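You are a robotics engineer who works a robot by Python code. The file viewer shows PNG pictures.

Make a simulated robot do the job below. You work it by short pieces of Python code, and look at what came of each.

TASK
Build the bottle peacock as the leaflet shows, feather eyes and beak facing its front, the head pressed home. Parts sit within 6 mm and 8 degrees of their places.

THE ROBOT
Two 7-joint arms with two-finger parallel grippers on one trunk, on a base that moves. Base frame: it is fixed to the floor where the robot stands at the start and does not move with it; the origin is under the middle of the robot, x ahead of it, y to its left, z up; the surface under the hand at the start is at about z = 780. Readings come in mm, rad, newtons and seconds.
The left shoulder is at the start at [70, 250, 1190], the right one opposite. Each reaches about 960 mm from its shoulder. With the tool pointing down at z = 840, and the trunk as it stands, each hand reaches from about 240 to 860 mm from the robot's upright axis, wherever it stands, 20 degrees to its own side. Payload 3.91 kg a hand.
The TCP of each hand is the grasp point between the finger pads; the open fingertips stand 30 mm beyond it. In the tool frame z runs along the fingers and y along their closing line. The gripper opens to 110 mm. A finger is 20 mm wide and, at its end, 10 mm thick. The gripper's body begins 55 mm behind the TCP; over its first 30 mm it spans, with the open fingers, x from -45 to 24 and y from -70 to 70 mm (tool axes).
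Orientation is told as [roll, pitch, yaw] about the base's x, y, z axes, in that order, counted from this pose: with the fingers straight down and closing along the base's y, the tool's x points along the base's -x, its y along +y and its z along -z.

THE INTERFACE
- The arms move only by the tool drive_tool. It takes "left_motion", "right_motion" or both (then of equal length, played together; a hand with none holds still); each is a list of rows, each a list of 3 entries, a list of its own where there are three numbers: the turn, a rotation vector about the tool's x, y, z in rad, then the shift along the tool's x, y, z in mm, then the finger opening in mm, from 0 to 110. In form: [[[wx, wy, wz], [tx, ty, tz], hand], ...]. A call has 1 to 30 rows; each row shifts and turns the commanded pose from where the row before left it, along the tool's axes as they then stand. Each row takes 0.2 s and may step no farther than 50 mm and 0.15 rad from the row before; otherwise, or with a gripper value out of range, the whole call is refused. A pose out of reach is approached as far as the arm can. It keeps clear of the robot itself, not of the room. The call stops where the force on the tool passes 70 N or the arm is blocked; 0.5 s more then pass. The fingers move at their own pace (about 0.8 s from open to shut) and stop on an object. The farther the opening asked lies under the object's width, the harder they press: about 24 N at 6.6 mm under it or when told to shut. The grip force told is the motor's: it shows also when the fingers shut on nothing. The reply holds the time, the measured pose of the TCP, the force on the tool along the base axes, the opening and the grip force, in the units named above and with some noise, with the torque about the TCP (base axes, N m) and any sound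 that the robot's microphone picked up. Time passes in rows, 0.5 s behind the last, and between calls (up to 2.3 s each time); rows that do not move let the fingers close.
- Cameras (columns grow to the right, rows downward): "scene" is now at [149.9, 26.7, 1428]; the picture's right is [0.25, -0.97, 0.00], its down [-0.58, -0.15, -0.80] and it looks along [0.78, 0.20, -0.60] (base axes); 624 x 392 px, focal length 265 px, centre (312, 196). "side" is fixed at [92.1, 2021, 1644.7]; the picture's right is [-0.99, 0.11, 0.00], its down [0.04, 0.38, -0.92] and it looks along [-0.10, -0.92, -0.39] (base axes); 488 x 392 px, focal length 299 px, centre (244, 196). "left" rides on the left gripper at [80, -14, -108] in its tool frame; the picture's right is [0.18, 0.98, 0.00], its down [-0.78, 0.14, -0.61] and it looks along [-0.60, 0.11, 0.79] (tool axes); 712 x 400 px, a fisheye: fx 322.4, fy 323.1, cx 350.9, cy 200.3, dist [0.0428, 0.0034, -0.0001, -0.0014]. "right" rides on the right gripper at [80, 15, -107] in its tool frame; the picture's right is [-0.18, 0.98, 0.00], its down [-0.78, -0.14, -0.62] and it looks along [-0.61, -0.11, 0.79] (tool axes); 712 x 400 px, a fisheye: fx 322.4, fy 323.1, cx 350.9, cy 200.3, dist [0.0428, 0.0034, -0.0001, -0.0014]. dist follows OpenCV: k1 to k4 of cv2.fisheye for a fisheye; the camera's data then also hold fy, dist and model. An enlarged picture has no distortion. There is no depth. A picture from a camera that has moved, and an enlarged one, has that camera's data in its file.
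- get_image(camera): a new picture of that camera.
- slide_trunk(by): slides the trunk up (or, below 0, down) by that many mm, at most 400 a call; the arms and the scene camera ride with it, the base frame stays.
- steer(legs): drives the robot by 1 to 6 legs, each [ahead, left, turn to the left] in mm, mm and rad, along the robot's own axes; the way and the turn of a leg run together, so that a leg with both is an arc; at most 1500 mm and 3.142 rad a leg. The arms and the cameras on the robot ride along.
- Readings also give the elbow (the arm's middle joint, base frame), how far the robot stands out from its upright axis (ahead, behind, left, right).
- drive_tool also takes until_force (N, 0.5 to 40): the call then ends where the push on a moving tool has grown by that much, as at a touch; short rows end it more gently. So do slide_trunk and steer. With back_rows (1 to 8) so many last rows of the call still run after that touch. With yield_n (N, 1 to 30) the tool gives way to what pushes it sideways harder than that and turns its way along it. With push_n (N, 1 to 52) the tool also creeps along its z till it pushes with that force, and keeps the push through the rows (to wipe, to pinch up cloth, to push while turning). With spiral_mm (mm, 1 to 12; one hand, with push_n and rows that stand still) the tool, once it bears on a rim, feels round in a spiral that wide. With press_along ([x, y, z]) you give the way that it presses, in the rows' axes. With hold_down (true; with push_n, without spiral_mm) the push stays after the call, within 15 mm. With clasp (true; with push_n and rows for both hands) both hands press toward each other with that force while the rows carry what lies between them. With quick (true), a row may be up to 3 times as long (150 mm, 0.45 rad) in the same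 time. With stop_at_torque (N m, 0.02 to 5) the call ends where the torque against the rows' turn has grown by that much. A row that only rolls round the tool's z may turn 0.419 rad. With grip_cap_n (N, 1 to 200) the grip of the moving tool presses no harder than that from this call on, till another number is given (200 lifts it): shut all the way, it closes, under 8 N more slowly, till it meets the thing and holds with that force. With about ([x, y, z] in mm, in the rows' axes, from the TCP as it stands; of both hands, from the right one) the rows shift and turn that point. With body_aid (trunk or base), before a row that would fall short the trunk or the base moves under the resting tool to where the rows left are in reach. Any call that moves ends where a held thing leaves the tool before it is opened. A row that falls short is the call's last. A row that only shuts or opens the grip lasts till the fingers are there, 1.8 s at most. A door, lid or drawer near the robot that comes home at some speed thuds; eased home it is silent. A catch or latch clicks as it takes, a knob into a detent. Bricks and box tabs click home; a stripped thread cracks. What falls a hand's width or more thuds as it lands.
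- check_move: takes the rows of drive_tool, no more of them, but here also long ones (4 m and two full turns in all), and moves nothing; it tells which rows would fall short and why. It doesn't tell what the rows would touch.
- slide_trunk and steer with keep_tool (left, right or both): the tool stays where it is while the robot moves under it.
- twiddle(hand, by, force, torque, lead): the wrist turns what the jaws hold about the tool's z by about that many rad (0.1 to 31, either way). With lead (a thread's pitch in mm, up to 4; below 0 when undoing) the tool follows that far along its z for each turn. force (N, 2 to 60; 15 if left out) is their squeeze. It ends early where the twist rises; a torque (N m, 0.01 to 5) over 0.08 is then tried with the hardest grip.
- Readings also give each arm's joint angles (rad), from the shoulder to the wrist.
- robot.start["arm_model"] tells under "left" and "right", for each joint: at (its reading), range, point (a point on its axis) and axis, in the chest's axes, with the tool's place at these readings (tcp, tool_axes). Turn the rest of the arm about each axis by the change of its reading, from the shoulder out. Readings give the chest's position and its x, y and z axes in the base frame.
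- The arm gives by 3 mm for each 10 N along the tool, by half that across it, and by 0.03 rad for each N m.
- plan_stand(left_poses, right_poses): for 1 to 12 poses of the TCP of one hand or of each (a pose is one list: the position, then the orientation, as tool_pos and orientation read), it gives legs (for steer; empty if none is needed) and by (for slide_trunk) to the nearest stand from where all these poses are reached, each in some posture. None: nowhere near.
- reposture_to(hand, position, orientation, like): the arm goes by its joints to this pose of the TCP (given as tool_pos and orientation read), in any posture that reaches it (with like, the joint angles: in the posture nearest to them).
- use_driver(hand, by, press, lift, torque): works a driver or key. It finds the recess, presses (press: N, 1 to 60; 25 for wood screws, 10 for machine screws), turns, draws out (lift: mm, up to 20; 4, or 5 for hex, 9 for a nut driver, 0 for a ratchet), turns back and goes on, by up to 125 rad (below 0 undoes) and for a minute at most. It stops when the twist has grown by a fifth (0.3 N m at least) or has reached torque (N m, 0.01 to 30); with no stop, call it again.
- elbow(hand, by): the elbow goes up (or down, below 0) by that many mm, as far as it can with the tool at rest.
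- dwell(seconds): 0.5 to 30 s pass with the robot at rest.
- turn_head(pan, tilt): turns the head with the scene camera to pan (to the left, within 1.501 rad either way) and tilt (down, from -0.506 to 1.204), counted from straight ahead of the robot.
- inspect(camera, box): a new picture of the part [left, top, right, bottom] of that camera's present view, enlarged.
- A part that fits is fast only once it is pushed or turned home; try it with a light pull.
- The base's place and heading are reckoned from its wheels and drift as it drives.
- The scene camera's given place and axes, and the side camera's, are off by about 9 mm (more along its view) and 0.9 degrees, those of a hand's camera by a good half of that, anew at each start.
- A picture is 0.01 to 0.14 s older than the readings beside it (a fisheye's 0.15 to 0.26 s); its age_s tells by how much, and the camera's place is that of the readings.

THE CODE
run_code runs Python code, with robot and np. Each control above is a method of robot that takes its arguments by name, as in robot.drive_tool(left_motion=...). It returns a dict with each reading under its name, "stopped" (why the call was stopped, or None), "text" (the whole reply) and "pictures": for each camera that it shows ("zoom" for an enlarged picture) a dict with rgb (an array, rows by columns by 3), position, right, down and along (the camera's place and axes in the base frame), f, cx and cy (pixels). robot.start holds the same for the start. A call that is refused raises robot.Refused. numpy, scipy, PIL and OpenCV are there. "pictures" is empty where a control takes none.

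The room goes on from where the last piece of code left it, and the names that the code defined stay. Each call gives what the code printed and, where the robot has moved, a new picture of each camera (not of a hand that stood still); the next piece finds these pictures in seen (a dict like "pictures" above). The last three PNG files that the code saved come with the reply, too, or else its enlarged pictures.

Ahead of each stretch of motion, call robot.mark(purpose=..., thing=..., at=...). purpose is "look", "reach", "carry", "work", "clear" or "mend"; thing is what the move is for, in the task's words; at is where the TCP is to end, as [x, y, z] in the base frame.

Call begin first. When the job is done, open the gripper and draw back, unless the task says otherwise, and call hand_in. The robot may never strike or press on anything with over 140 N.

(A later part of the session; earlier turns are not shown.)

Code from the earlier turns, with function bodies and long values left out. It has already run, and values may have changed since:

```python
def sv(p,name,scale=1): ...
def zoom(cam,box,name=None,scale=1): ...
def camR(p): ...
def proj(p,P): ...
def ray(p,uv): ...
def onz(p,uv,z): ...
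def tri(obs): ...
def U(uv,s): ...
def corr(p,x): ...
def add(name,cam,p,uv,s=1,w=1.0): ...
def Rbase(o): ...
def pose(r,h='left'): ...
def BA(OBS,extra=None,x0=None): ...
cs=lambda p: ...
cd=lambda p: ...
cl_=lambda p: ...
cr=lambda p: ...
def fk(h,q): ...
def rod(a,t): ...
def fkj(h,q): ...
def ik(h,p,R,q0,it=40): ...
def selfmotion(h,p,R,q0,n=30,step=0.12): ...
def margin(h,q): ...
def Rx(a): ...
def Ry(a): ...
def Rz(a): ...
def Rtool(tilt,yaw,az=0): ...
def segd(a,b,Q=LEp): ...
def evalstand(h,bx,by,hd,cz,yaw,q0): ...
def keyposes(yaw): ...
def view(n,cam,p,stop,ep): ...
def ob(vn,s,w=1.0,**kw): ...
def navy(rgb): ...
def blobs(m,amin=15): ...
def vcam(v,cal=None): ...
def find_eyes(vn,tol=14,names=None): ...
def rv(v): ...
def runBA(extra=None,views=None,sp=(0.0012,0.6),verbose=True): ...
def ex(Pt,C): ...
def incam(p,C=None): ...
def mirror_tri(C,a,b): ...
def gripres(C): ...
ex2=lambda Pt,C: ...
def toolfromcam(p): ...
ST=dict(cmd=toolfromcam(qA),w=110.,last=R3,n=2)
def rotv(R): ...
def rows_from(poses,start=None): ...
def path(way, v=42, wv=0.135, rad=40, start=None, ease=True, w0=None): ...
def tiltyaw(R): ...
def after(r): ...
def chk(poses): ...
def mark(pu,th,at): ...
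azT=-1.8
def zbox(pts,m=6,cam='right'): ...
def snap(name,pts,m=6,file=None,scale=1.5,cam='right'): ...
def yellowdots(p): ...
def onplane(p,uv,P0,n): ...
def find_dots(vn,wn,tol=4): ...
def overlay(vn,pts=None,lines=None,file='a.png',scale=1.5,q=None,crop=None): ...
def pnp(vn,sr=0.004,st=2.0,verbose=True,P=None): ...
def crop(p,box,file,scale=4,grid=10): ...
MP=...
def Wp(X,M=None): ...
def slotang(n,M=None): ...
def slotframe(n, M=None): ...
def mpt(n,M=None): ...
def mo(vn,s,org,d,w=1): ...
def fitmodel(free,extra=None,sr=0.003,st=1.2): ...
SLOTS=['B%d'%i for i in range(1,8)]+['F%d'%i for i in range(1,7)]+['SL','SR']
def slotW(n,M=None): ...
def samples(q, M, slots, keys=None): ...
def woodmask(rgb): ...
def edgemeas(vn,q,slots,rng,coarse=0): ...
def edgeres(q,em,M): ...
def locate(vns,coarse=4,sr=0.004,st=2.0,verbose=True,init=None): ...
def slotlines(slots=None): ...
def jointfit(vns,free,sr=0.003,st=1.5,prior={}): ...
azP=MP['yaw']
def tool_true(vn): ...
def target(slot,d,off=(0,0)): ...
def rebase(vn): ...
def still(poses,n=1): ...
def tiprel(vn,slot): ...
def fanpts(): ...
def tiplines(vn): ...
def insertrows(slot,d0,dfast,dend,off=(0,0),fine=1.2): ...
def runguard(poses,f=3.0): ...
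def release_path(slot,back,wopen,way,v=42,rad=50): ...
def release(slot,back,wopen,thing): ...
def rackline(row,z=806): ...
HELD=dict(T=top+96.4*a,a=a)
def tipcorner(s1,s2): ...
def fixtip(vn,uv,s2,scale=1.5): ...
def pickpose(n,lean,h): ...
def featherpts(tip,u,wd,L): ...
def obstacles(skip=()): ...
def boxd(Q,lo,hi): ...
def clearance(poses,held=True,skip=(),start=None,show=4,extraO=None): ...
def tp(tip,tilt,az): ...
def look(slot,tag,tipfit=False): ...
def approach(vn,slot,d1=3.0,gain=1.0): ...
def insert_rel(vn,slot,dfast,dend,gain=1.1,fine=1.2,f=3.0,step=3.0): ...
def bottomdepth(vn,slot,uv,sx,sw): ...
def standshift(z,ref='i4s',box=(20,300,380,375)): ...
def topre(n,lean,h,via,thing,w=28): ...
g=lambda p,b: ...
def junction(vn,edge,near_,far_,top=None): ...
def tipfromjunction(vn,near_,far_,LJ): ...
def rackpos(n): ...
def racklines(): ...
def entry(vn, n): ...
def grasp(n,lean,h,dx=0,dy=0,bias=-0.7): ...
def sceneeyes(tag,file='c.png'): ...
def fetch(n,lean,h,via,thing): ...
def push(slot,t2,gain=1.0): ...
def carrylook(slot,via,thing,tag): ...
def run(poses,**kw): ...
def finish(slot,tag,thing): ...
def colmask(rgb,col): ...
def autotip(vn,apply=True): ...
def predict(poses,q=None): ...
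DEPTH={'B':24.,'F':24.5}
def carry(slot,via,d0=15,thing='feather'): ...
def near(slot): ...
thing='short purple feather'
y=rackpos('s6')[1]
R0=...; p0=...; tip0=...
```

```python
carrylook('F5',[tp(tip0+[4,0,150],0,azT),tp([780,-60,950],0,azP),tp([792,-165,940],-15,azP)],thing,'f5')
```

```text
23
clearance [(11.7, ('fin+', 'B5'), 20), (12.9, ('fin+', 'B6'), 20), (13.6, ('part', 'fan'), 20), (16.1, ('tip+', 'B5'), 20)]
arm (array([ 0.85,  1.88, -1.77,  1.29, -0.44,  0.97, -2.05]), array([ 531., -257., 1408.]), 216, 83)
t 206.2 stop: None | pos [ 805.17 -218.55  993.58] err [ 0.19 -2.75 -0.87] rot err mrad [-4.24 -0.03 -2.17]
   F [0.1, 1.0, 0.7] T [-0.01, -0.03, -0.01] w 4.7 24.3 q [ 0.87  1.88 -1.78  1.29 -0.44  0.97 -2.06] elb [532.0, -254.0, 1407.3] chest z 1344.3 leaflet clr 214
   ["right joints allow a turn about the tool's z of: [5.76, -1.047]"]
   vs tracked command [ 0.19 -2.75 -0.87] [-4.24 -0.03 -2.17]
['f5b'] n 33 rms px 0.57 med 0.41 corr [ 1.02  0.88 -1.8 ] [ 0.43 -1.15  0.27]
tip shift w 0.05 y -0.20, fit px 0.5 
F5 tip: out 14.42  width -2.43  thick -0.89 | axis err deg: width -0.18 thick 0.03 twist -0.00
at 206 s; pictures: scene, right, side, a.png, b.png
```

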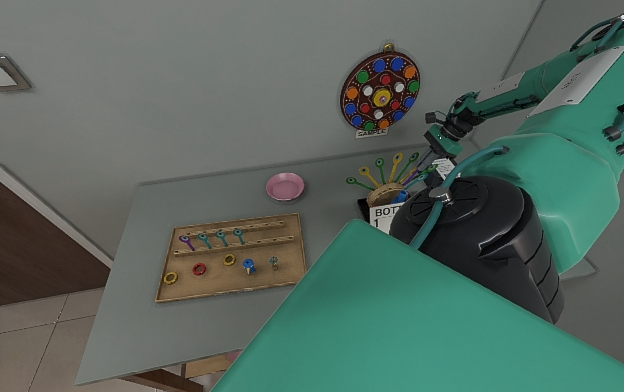

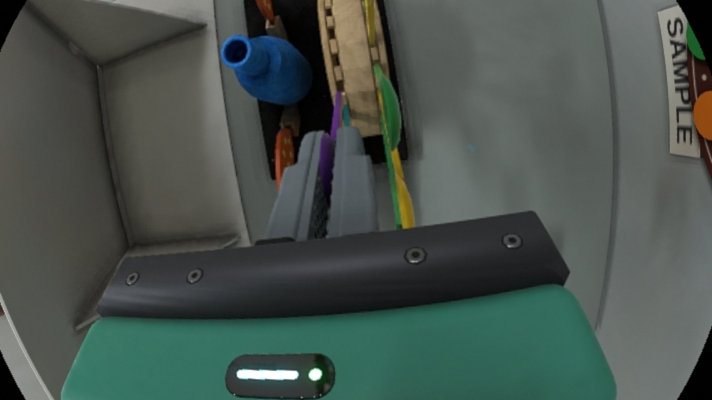

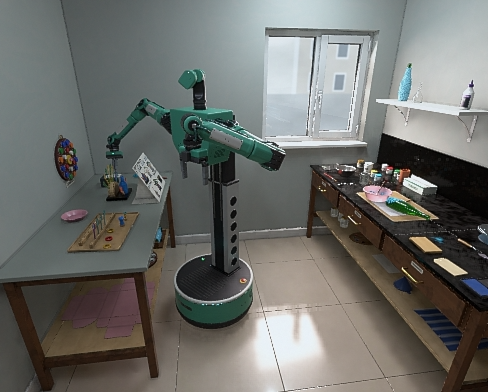

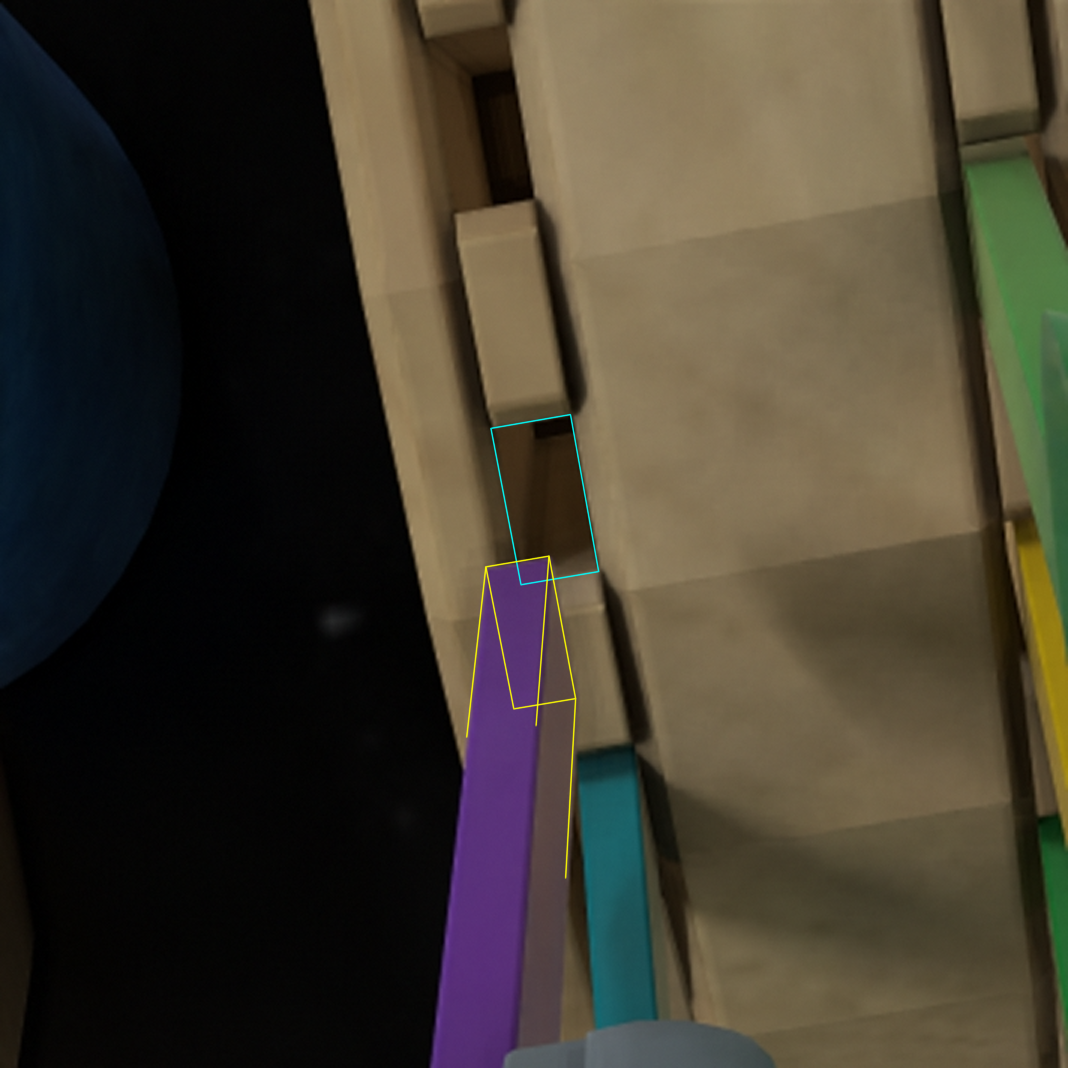

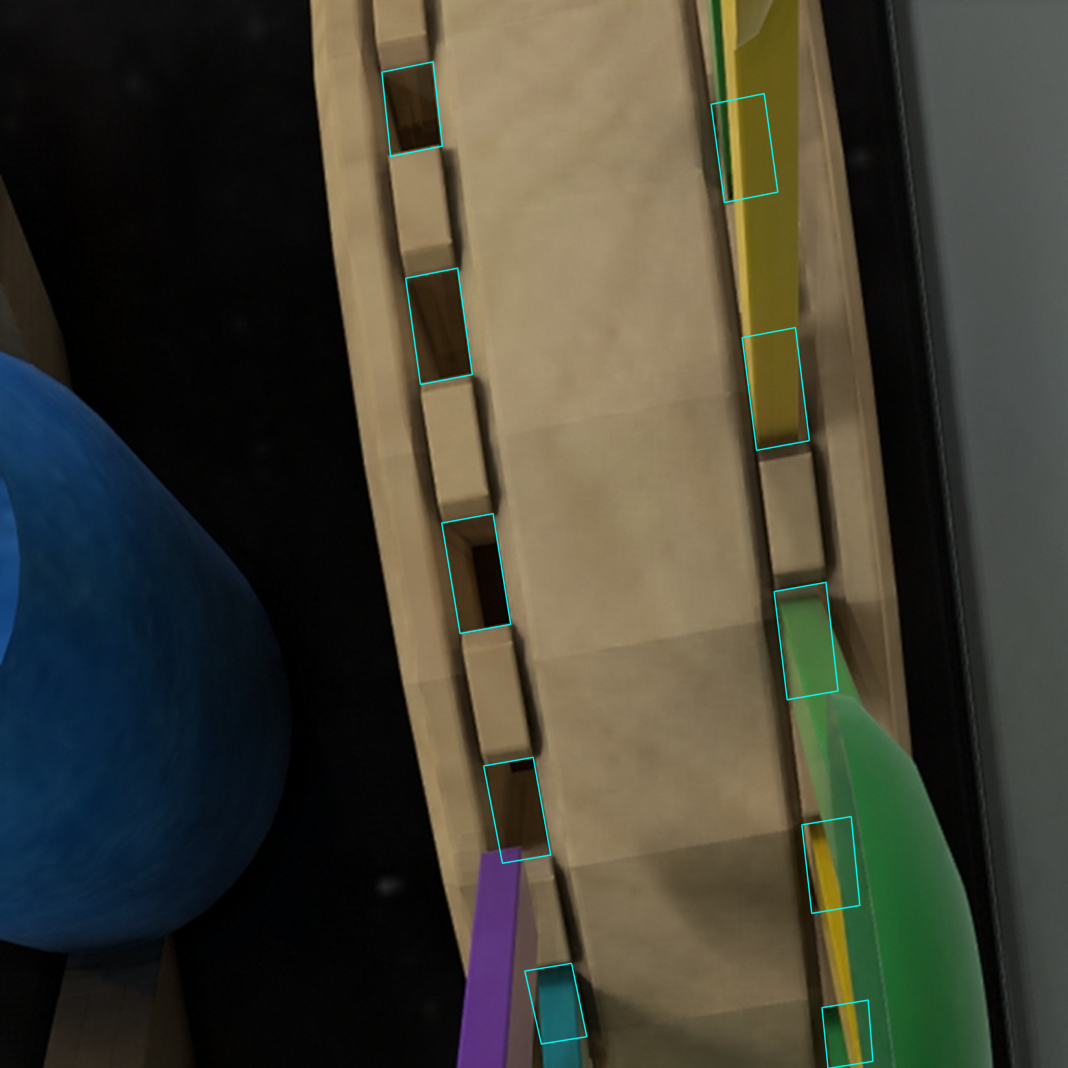

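```python
finish('F5','f5',thing)
q=ST['last']['right_joint angles']
for n in ['s4','s3','s1','s2']:
    pg,Rg=pickpose(n,0,16); y=pg[1]
    print(n,predict(path([([790,-150,1025],Rtool(-15,-90,azP),18),([770,-60,1030],Rtool(0,-90,azP),28),([735,y-50,1010],Rtool(0,-90,azT),28),(pg,Rg,20)])))
```

```text
F5 tip: out 14.42  width -2.43  thick -0.89 | axis err deg: width -0.18 thick 0.03 twist -0.00
t 207.2 stop: None | pos [ 808.36 -210.23  985.34] err [2.08 0.62 1.29] rot err mrad [-0.28 -1.14 -3.29]
   F [1.1, -0.6, -0.4] T [0.0, 0.01, 0.01] w 4.7 23.6 q [ 0.87  1.87 -1.79  1.29 -0.44  0.95 -2.06] elb [536.3, -254.0, 1401.2] chest z 1344.3 leaflet clr 209
   ["right joints allow a turn about the tool's z of: [5.76, -1.047]"]
   vs tracked command [ 2.84 -0.35  0.04] [-2.36 -1.75 -3.05]
['f5xb'] n 26 rms px 0.58 med 0.27 corr [-0.6  -1.72 -1.19] [-1.26  0.07  0.76]
tip shift w -0.02 y -0.07, fit px 0.5 
F5 tip: out 3.94  width 0.26  thick 0.36 | axis err deg: width -0.21 thick 0.05 twist -0.15
F5 tip: out 3.94  width 0.26  thick 0.36 | axis err deg: width -0.21 thick 0.05 twist -0.15
t 211.2 stop: stopped in row 17 (right hand): the force on the tool changed by as much as was asked; the commanded pose now lies on the row's line, as far along as the tool got | pos [ 804.52 -198.01  957.09] err [-1.36 -2.36  3.8 ] rot err mrad [3.61 0.85 0.12]
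   F [0.2, -0.8, 0.6] T [-0.09, 0.01, -0.01] w 4.7 24.0 q [ 0.87  1.82 -1.84  1.29 -0.4   0.9  -2.08] elb [543.5, -248.9, 1390.0] chest z 1344.3 leaflet clr 193
   ["right joints allow a turn about the tool's z of: [5.76, -1.047]", "stopped in row 17 (right hand): the force on the tool changed by as much as was asked; the commanded pose now lies on the row's line, as far along as the tool got"]
   vs tracked command [-0.85 -1.05 -0.48] [ 1.52  1.52 -1.35]
['f5xyb'] n 24 rms px 0.64 med 0.38 corr [-0.52  1.57 -2.07] [ 1.12  0.09 -0.86]
F5 tip: out -25.62  width 0.08  thick -0.15 | axis err deg: width -0.03 thick 0.00 twist -0.02
s4 (array([ 0.6 ,  0.7 , -0.81,  1.59, -2.25,  1.59, -0.19]), array([ 633.,   30., 1092.]), 52, 52)
s3 (array([ 0.68,  0.59, -0.85,  1.46, -2.28,  1.6 , -0.19]), array([ 633.,   82., 1088.]), 73, 72)
s1 (array([ 0.84,  0.35, -0.91,  1.15, -2.32,  1.57, -0.23]), array([ 623.,  190., 1100.]), 172, 98)
s2 (array([ 0.76,  0.47, -0.88,  1.32, -2.31,  1.59, -0.2 ]), array([ 630.,  135., 1090.]), 119, 98)
at 211 s; pictures: scene, right, side, a.png, b.png
```

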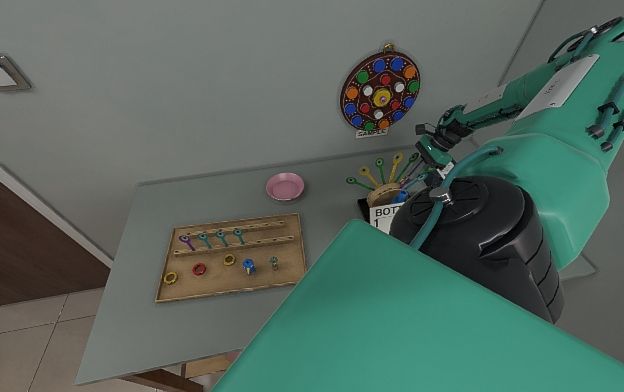

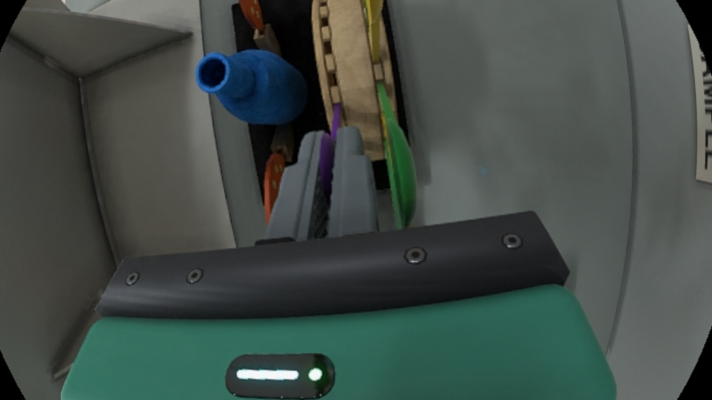

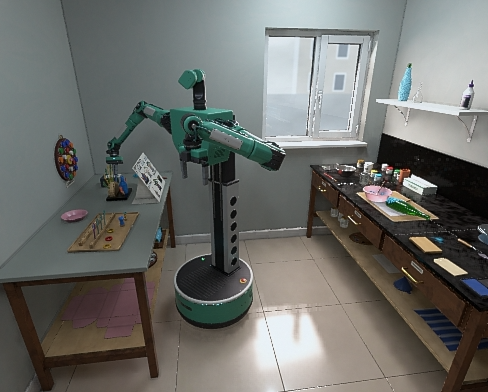

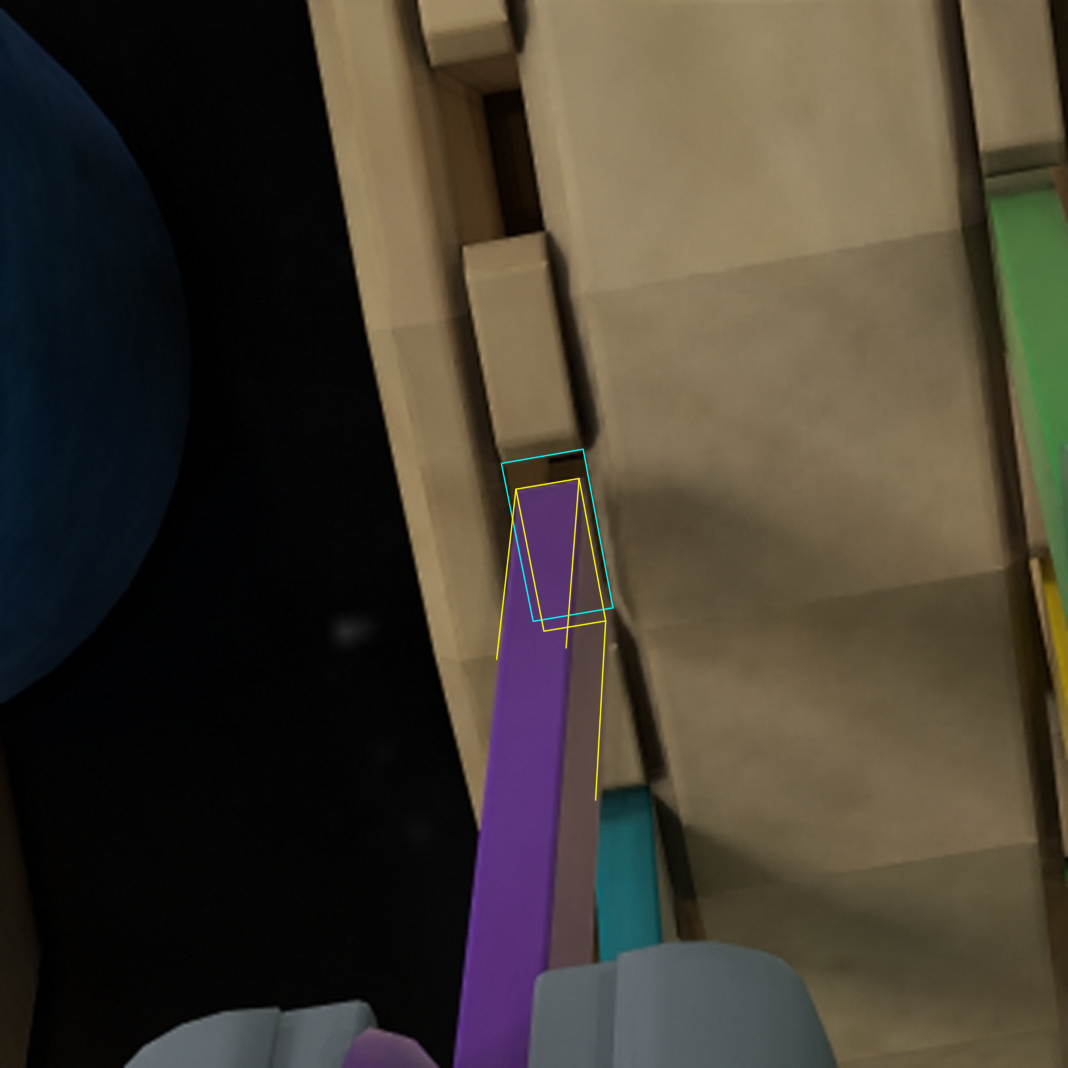

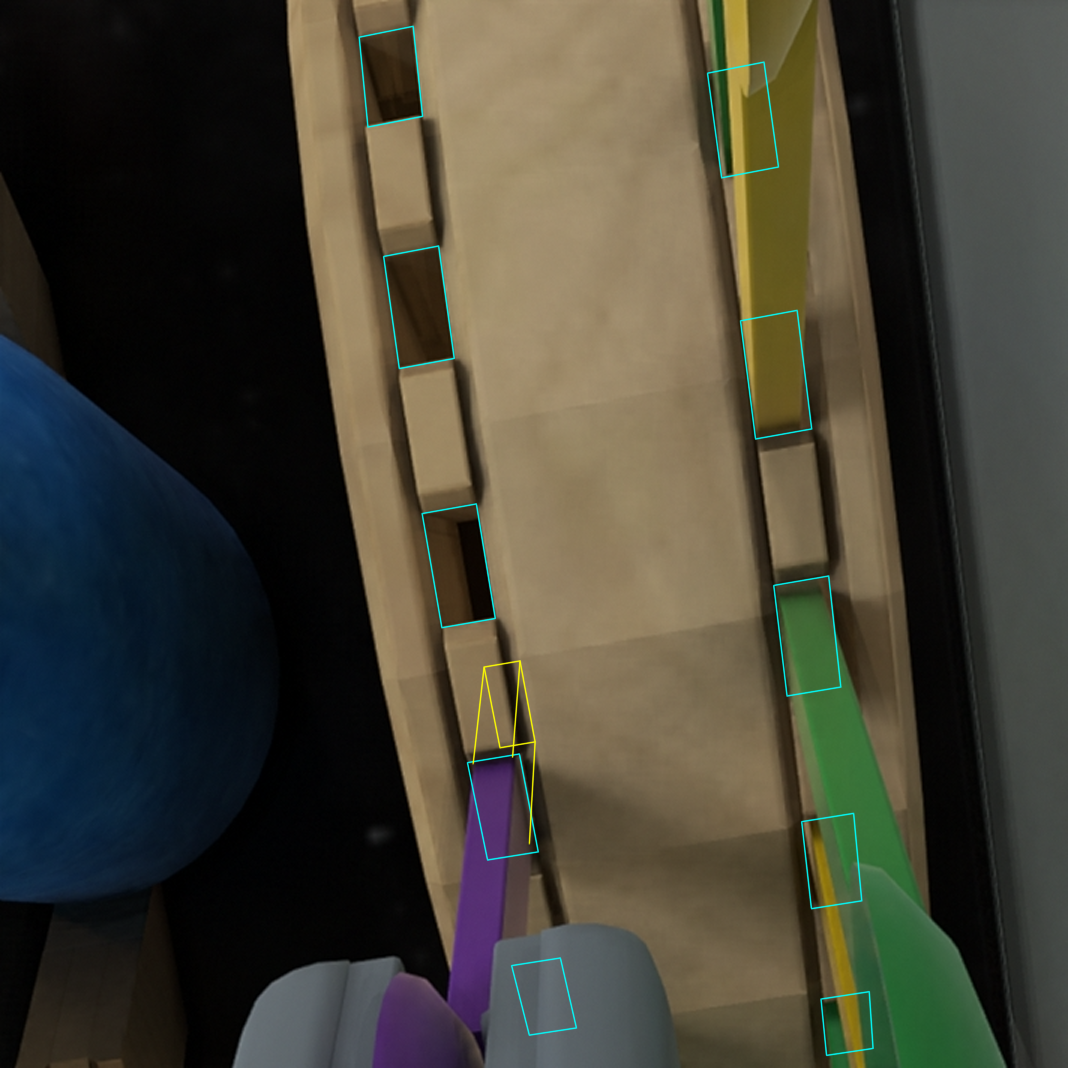

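```python
r=ST['last']; Rc=np.array(r['chest axes']).T; pc=np.array(r['chest position'])
def swivel(q,p,R,steps,ds=0.05):
    out=[]; nprev=None
    for sgn in (1,-1):
        qq=ik('right',Rc.T@(p-pc),Rc.T@R,q)[0]; nprev=None
        for k in range(steps):
            J=fkj('right',qq)[3]; n=np.linalg.svd(J)[2][-1]
            if nprev is None: n=n*np.sign(n[0])*sgn
            elif n@nprev<0: n=-n
            nprev=n; s_=ik('right',Rc.T@(p-pc),Rc.T@R,qq+ds*n)
            if s_ is None: break
            qq=s_[0]; out.append((sgn*(k+1),qq.copy(),(s_[1]@Rc.T+pc)[3]))
    return sorted(out,key=lambda a:a[0])
c,u,wd,ex_=slotW('F5'); p1=ST['meas'][0]+50*u; R1=ST['meas'][1]
for k,qq,el in swivel(np.array(r['right_joint angles']),p1,R1,24)[::3]:
    pg,Rg=pickpose('s4',0,16)
    print(k,qq.round(2),el.round(),predict(path([([790,-150,1025],Rtool(-15,-90,azP),18),([770,-60,1030],Rtool(0,-90,azP),28),([735,pg[1]-50,1010],Rtool(0,-90,azT),28),(pg,Rg,20)],start=(p1,R1)),qq))
```

```text
-24 [-0.02  1.9  -1.31  1.29  0.12  0.93 -2.39] [ 593. -197. 1455.] (array([-1.29,  3.12, -0.11,  1.59,  0.36,  0.28, -1.18]), array([ 617.,  338., 1436.]), 379, 227)
-21 [ 0.09  1.89 -1.37  1.29  0.05  0.93 -2.35] [ 584. -206. 1452.] (array([-1.29,  3.09, -0.07,  1.59,  0.2 ,  0.27, -1.05]), array([ 625.,  329., 1437.]), 378, 227)
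-18 [ 0.2   1.89 -1.42  1.29 -0.03  0.93 -2.3 ] [ 576. -215. 1448.] (array([-1.29,  3.05, -0.03,  1.59,  0.02,  0.27, -0.9 ]), array([ 633.,  318., 1437.]), 377, 227)
-15 [ 0.31  1.88 -1.47  1.29 -0.1   0.93 -2.25] [ 568. -224. 1443.] (array([-1.29,  3.01,  0.01,  1.59, -0.18,  0.27, -0.74]), array([ 643.,  305., 1437.]), 376, 227)
-12 [ 0.42  1.88 -1.53  1.29 -0.17  0.94 -2.21] [ 559. -232. 1438.] (array([-1.29,  2.96,  0.07,  1.59, -0.42,  0.29, -0.54]), array([ 654.,  289., 1435.]), 373, 227)
-9 [ 0.53  1.88 -1.59  1.29 -0.24  0.94 -2.17] [ 551. -239. 1432.] (array([-1.3 ,  2.87,  0.16,  1.59, -0.75,  0.34, -0.28]), array([ 672.,  261., 1429.]), 368, 227)
-6 [ 0.64  1.88 -1.65  1.29 -0.32  0.95 -2.12] [ 543. -246. 1426.] (array([-1.36,  2.69,  0.39,  1.59, -1.2 ,  0.51, -0.  ]), array([ 702.,  200., 1404.]), 348, 227)
-3 [ 0.75  1.89 -1.7   1.29 -0.39  0.97 -2.08] [ 535. -253. 1419.] (array([-1.43,  2.56,  0.58,  1.59, -1.4 ,  0.66,  0.07]), array([ 717.,  157., 1375.]), 327, 227)
1 [ 0.9   1.89 -1.78  1.29 -0.48  0.99 -2.02] [ 525. -262. 1408.] (array([ 0.61,  0.71, -0.83,  1.59, -2.24,  1.58, -0.18]), array([ 635.,   29., 1095.]), 55, 55)
4 [ 1.01  1.9  -1.83  1.29 -0.55  1.01 -1.98] [ 517. -268. 1399.] (array([ 0.7 ,  0.76, -0.98,  1.59, -2.16,  1.5 , -0.12]), array([ 654.,   26., 1122.]), 87, 87)
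7 [ 1.12  1.91 -1.88  1.29 -0.63  1.03 -1.94] [ 508. -274. 1388.] (array([ 0.79,  0.8 , -1.13,  1.59, -2.09,  1.44, -0.08]), array([ 669.,   27., 1145.]), 115, 115)
10 [ 1.23  1.93 -1.93  1.29 -0.7   1.06 -1.9 ] [ 500. -279. 1377.] (array([ 0.88,  0.82, -1.26,  1.59, -2.03,  1.37, -0.05]), array([ 681.,   29., 1167.]), 140, 140)
13 [ 1.34  1.94 -1.97  1.29 -0.78  1.09 -1.87] [ 492. -284. 1365.] (array([ 0.97,  0.84, -1.39,  1.59, -1.98,  1.31, -0.02]), array([ 691.,   33., 1187.]), 161, 161)
16 [ 1.45  1.96 -2.01  1.29 -0.85  1.12 -1.83] [ 484. -288. 1351.] (array([ 1.06,  0.84, -1.51,  1.59, -1.93,  1.26,  0.  ]), array([ 699.,   39., 1207.]), 181, 181)
19 [ 1.56  1.98 -2.05  1.29 -0.93  1.16 -1.79] [ 476. -292. 1335.] (array([ 1.14,  0.84, -1.63,  1.59, -1.88,  1.2 ,  0.02]), array([ 706.,   45., 1225.]), 199, 199)
22 [ 1.67  2.01 -2.07  1.29 -1.01  1.21 -1.76] [ 468. -294. 1319.] (array([ 1.22,  0.84, -1.75,  1.59, -1.84,  1.14,  0.04]), array([ 712.,   53., 1243.]), 217, 200)
at 211 s; pictures: none, as the robot has not moved
```

```python
def release2(slot,thing,end,wopen=13):
    p0,R0=ST['cmd']; c,u,wd,ex_=slotW(slot)
    a=[(p0,R0,wopen)]+[(p0+u*d,R0,wopen) for d in (5,17,35)]
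    b=path([(p0+u*55-2*ex_,R0,wopen),(end[0],end[1],wopen)],start=a[-1][:2],w0=wopen,v=25,rad=12,ease=True)
    poses=a+b; clearance(b,held=False,skip=(slot,),start=a[-1][:2])
    mark('clear',thing,end[0]); return run(poses)
rebase(ST['tag']); release2('F5',thing,(np.array([792,-215,1028.]),Rtool(-22,-90,azP))); ST['cmd']=ST['tc']
thing='short teal feather'
mark('reach',thing,pickpose('s4',0,16)[0])
r=robot.elbow(hand='right',by=-42); after(r); ST['cmd']=ST['meas']; ST['tc']=ST['meas']; ST['tcw']=1
y=rackpos('s4')[1]; via=[([772,-60,1030],Rtool(0,-90,azP),28),([735,y-50,1010],Rtool(0,-90,azT),28)]
pg,Rg=pickpose('s4',0,16); pr=predict(path(via+[(pg,Rg,20)])); print(pr)
if pr[-1]>105 and fetch('s4',0,16,via,thing):
    ST['cmd']=ST['tc']; p0,R0=ST['cmd']; tip0=p0+R0@HELD['T']
    carrylook('F4',[tp(tip0+[4,0,150],0,azT),tp([780,-60,950],0,azP),tp([795,-140,945],-5,azP)],thing,'f4')
```

```text
clearance [(6.2, ('fin+', 'B5'), 0), (8.4, ('fin+', 'B6'), 0), (10.7, ('tip+', 'B5'), 0), (11.8, ('tip+', 'B6'), 0)]
t 213.2 stop: None | pos [ 791.89 -213.35 1028.47] err [-0.11  1.65  0.47] rot err mrad [-2.33 -1.13 -1.13]
   F [-0.1, 0.3, 0.6] T [0.02, 0.01, 0.0] w 12.7 0.0 q [ 0.78  1.98 -1.66  1.42 -0.55  0.93 -1.95] elb [510.7, -260.1, 1442.8] chest z 1344.3 leaflet clr 234
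   ["right joints allow a turn about the tool's z of: [5.934, -1.222]"]
   vs tracked command [0.65 0.66 0.85] [-1.66 -1.02  0.26]
t 214.7 stop: None | pos [ 791.26 -213.61 1027.84] err [-0.14  0.23  0.01] rot err mrad [-1.03 -2.42 -0.87]
   F [-1.1, 0.1, -0.5] T [-0.02, 0.01, -0.01] w 12.7 0.1 q [ 1.16  2.01 -1.81  1.42 -0.82  1.04 -1.79] elb [475.9, -283.3, 1399.9] chest z 1339.8 leaflet clr 225
(array([ 0.87,  0.82, -1.23,  1.6 , -2.04,  1.39, -0.05]), array([ 680.,   28., 1160.]), 133, 133)
clearance [(18.2, ('tip-', 's4'), 16), (21.7, ('tip+', 's4'), 16), (22.0, ('fin+', 'B5'), 1), (22.5, ('fin+', 'B4'), 2)]
t 218.7 stop: None | pos [724.46 386.51 947.51] err [-0.76 -1.19  2.01] rot err mrad [ 3.62  5.81 -1.38]
   F [0.1, 0.6, -0.2] T [-0.04, 0.0, 0.0] w 27.7 0.1 q [ 0.98  0.89 -1.29  1.7  -1.96  1.42  0.  ] elb [692.7, 20.9, 1199.2] chest z 1345.0 leaflet clr 174
   ["right joints allow a turn about the tool's z of: [3.491, -2.967]"]
   vs tracked command [-0.76 -1.19  2.01] [ 3.62  5.81 -1.38]
s4 slot offset [-0.32  0.68]
t 220.7 stop: None | pos [725.07 390.3  897.67] err [-2.54  1.93  2.17] rot err mrad [-4.96 -7.61 -1.69]
   F [0.4, 0.6, -0.1] T [0.02, -0.02, -0.02] w 4.5 23.3 q [ 0.92  0.84 -1.32  1.62 -2.02  1.35 -0.01] elb [686.1, 28.2, 1179.1] chest z 1345.0 leaflet clr 153
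   ["right joints allow a turn about the tool's z of: [3.665, -2.967]"]
   vs tracked command [-3.07  1.42  3.17] [-3.15 -4.71 -2.38]
s4 slot offset [-2.    0.65]
y off -0.16
held {'T': array([ -1.39,  -0.5 , 112.88]), 'a': array([0., 0., 1.]), 'n': 's4'}
24
clearance [(11.9, ('fin+', 'B4'), 21), (12.7, ('fin+', 'B5'), 21), (13.6, ('part', 'fan'), 21), (16.1, ('tip+', 'B4'), 21)]
arm (array([ 0.97,  1.94, -1.64,  1.59, -1.16,  0.91, -1.39]), array([ 512., -266., 1414.]), 235, 153)
t 226.4 stop: None | pos [ 802.36 -161.37 1011.47] err [-0.44  0.09  0.  ] rot err mrad [-5.02  0.05  4.58]
   F [0.0, -0.2, -0.1] T [0.01, 0.01, 0.01] w 4.5 24.0 q [ 1.01  1.94 -1.66  1.6  -1.18  0.92 -1.39] elb [506.1, -265.6, 1411.3] chest z 1343.4 leaflet clr 233
   ["right joints allow a turn about the tool's z of: [5.934, -1.571]"]
   vs tracked command [-0.44  0.09  0.  ] [-5.02  0.05  4.58]
['f4b'] n 34 rms px 0.58 med 0.37 corr [ 0.85 -0.22  0.98] [0.69 0.44 0.11]
tip shift w -0.81 y -0.49, fit px 0.4 
F4 tip: out 15.13  width -1.61  thick -1.85 | axis err deg: width -0.24 thick -0.02 twist 0.21
at 226 s; pictures: scene, right, side, a.png, b.png
```

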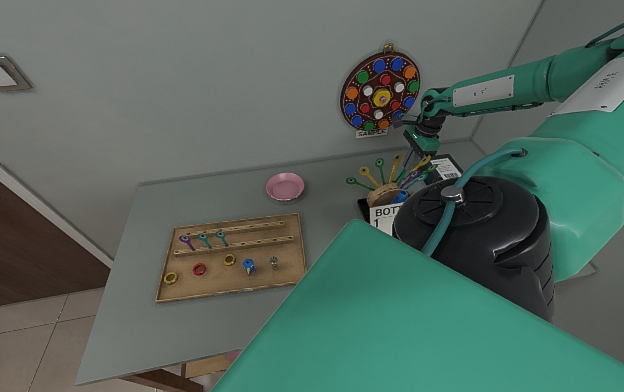

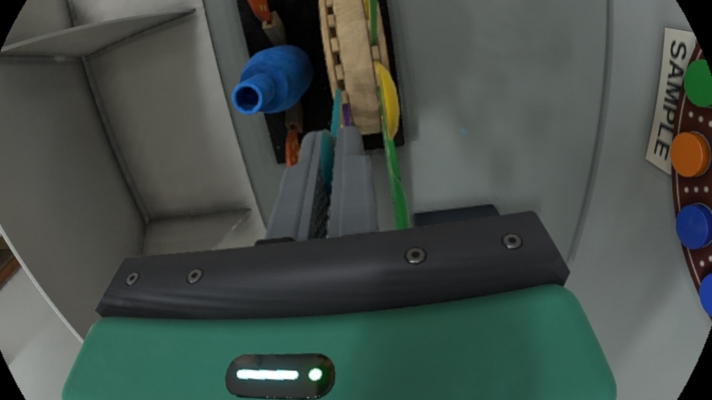

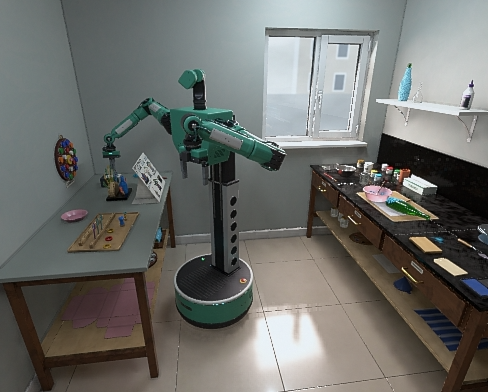

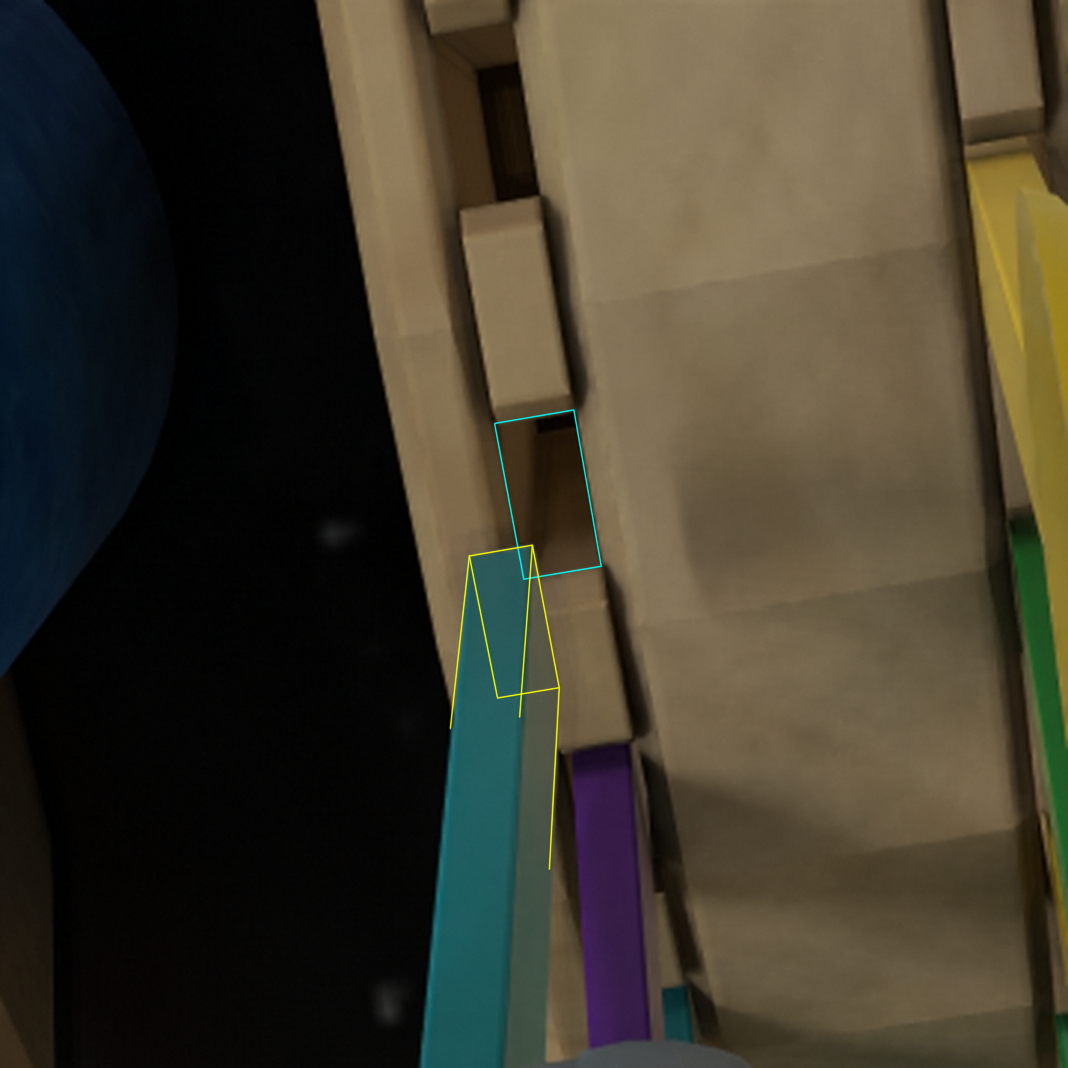

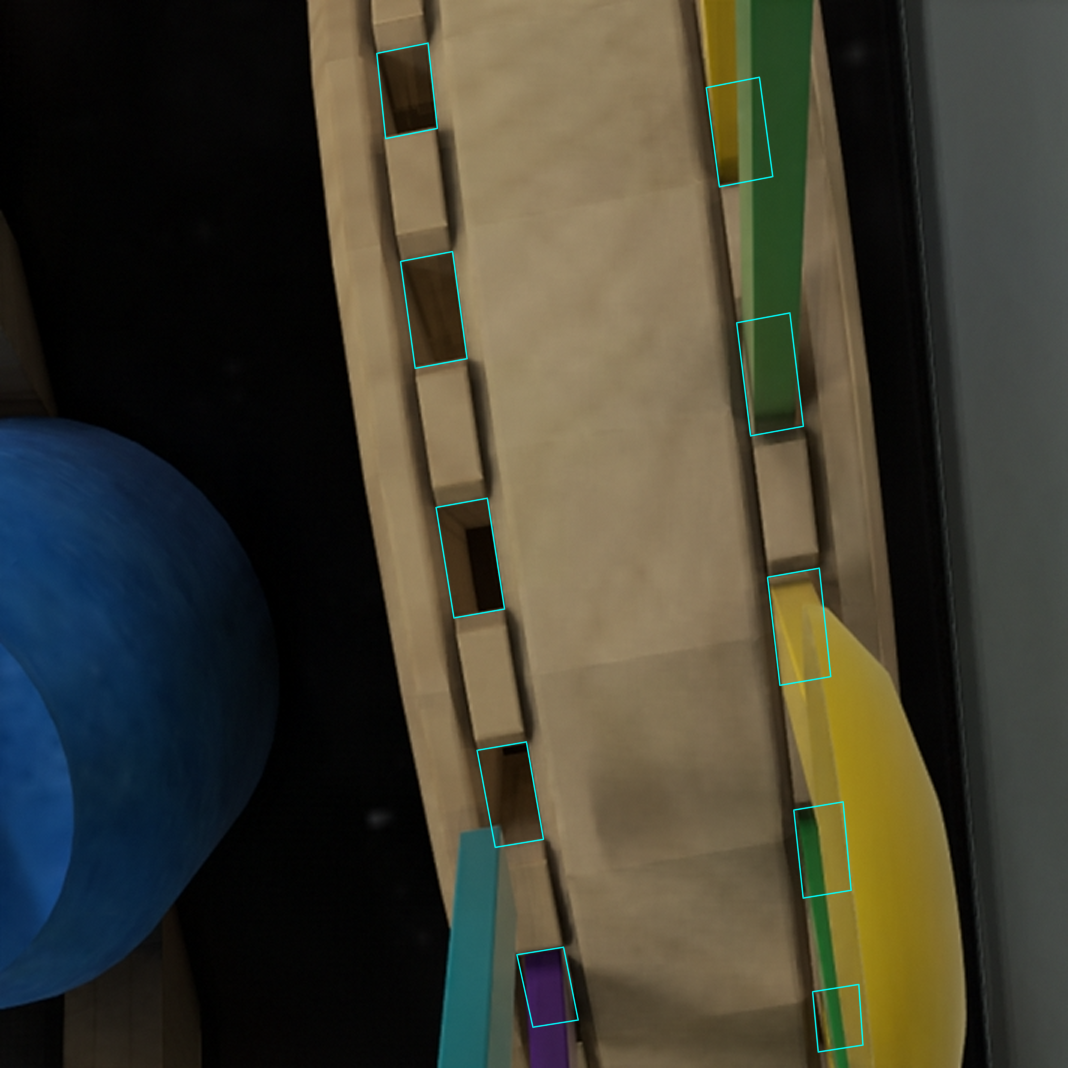

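```python
def necksnap(tag):
    snap(tag,[Wp([0,0,MP['zN']]),Wp([0,0,880]),Wp([14,14,MP['zN']]),Wp([-14,-14,MP['zN']])],12)
necksnap('n_f4')
rel=finish('F4','f4',thing); necksnap('n_f4y')
if rel is not None and rel[0]<-22.5:
    rebase(ST['tag']); release('F4',50,13,thing); ST['cmd']=ST['tc']
    y=rackpos('s3')[1]; via=[([790,-135,1035],Rtool(-5,-90,azP),16),([772,-40,1035],Rtool(0,-90,azP),28),([735,y-50,1010],Rtool(0,-90,azT),28)]
    pg,Rg=pickpose('s3',0,16); pr=predict(path(via+[(pg,Rg,20)])); print(pr)
    if pr[-1]>105 and fetch('s3',0,16,via,thing):
        ST['cmd']=ST['tc']; p0,R0=ST['cmd']; tip0=p0+R0@HELD['T']
        carrylook('F3',[tp(tip0+[4,0,150],0,azT),tp([785,-40,950],3,azP)],thing,'f3'); necksnap('n_f3')
```

```text
F4 tip: out 15.13  width -1.61  thick -1.85 | axis err deg: width -0.24 thick -0.02 twist 0.21
t 227.3 stop: None | pos [ 803.91 -157.85  999.68] err [-0.53  0.8  -0.56] rot err mrad [ 2.57  2.79 -1.66]
   F [0.0, -0.1, 0.7] T [-0.02, 0.02, 0.01] w 4.5 24.4 q [ 1.    1.92 -1.68  1.59 -1.18  0.9  -1.39] elb [514.9, -265.6, 1405.3] chest z 1343.4 leaflet clr 226
   ["right joints allow a turn about the tool's z of: [5.934, -1.571]"]
   vs tracked command [-0.24  0.43 -0.5 ] [-0.41  2.42  0.8 ]
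['f4xb'] n 26 rms px 0.54 med 0.29 corr [ 0.15 -0.71  0.93] [ 0.56  0.03 -1.62]
tip shift w 0.01 y -0.04, fit px 1.1 
F4 tip: out 4.10  width 1.73  thick -0.44 | axis err deg: width -0.08 thick -0.16 twist 0.02
F4 tip: out 4.10  width 1.73  thick -0.44 | axis err deg: width -0.08 thick -0.16 twist 0.02
t 231.0 stop: stopped in row 16 (right hand): the force on the tool changed by as much as was asked; the commanded pose now lies on the row's line, as far along as the tool got | pos [ 805.62 -154.51  973.72] err [ 0.81 -0.94  7.41] rot err mrad [ 0.16 -3.04  0.65]
   F [-0.5, 0.2, 0.8] T [0.05, 0.01, 0.01] w 4.5 24.4 q [ 0.99  1.88 -1.73  1.55 -1.16  0.84 -1.4 ] elb [527.3, -261.8, 1398.0] chest z 1343.4 leaflet clr 210
   ["right joints allow a turn about the tool's z of: [5.934, -1.571]", "stopped in row 16 (right hand): the force on the tool changed by as much as was asked; the commanded pose now lies on the row's line, as far along as the tool got"]
   vs tracked command [1.15 1.34 0.2 ] [-0.01 -1.09  0.09]
['f4xyb'] n 24 rms px 0.65 med 0.25 corr [-1.36  0.23 -1.14] [-0.42  0.05  0.41]
F4 tip: out -23.52  width -0.30  thick 0.54 | axis err deg: width -0.15 thick -0.03 twist 0.14
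t 232.7 stop: None | pos [ 806.81 -165.03 1021.99] err [ 1.35 -2.77 -0.94] rot err mrad [0.41 0.67 0.86]
   F [0.9, -0.7, -0.1] T [0.01, -0.02, 0.02] w 12.5 0.0 q [ 0.99  1.95 -1.63  1.58 -1.16  0.94 -1.41] elb [503.0, -267.6, 1415.5] chest z 1343.4 leaflet clr 242
   ["right joints allow a turn about the tool's z of: [5.934, -1.571]"]
   vs tracked command [ 1.75 -2.07 -1.02] [-0.87  0.39  2.06]
(array([ 0.95,  0.71, -1.3 ,  1.47, -2.02,  1.38, -0.04]), array([ 684.,   80., 1164.]), 149, 149)
clearance [(8.7, ('fin+', 'B4'), 0), (10.6, ('tip+', 'B4'), 0), (13.1, ('tip+', 'B5'), 0), (16.1, ('fin+', 'B5'), 0)]
t 237.3 stop: None | pos [724.71 442.   948.55] err [-1.86  2.3   3.05] rot err mrad [ 3.23  0.23 -3.33]
   F [-0.5, 0.4, -0.5] T [0.01, 0.01, -0.01] w 27.7 0.1 q [ 1.03  0.76 -1.31  1.58 -1.96  1.45  0.01] elb [694.6, 69.9, 1192.8] chest z 1345.4 leaflet clr 176
   ["right joints allow a turn about the tool's z of: [3.491, -2.967]"]
   vs tracked command [-1.86  2.3   3.05] [ 3.23  0.23 -3.33]
s3 slot offset [ 0.22 -0.59]
t 238.9 stop: None | pos [730.02 438.1  895.42] err [ 0.53 -1.02 -0.08] rot err mrad [-1.97  3.89  5.56]
   F [0.2, -0.7, 0.5] T [0.0, 0.05, 0.0] w 4.8 23.9 q [ 0.97  0.73 -1.34  1.49 -2.    1.36 -0.04] elb [686.9, 76.0, 1172.3] chest z 1345.3 leaflet clr 157
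   ["right joints allow a turn about the tool's z of: [3.491, -2.967]"]
   vs tracked command [-0.88  0.83  2.2 ] [0.44 4.06 3.05]
s3 slot offset [-0.61  1.25]
y off -1.22
held {'T': array([  3.04,  -0.5 , 110.62]), 'a': array([0., 0., 1.]), 'n': 's3'}
23
clearance [(11.6, ('fin+', 'B4'), 20), (12.8, ('fin+', 'B3'), 20), (13.6, ('part', 'fan'), 20), (16.1, ('tip+', 'B4'), 20)]
arm (array([ 0.85,  1.85, -1.46,  1.76, -1.62,  1.05, -0.89]), array([ 544., -248., 1407.]), 235, 158)
t 244.5 stop: None | pos [ 803.04 -107.48 1010.15] err [2.36 0.98 0.76] rot err mrad [ 0.06 -4.78 -2.37]
   F [-0.2, 0.1, -0.8] T [0.0, 0.03, 0.0] w 4.8 23.8 q [ 0.87  1.86 -1.47  1.77 -1.62  1.06 -0.89] elb [541.3, -249.5, 1407.8] chest z 1343.8 leaflet clr 235
   ["right joints allow a turn about the tool's z of: [3.84, -2.094]"]
   vs tracked command [2.36 0.98 0.76] [ 0.06 -4.78 -2.37]
['f3b'] n 27 rms px 0.59 med 0.40 corr [ 1.68  0.72 -3.11] [-0.13  0.02  0.41]
tip shift w -0.67 y -0.12, fit px 0.4 
F3 tip: out 15.46  width 0.18  thick 1.07 | axis err deg: width 0.10 thick 0.19 twist -0.01
at 245 s; pictures: scene, right, side, a.png, b.png
```

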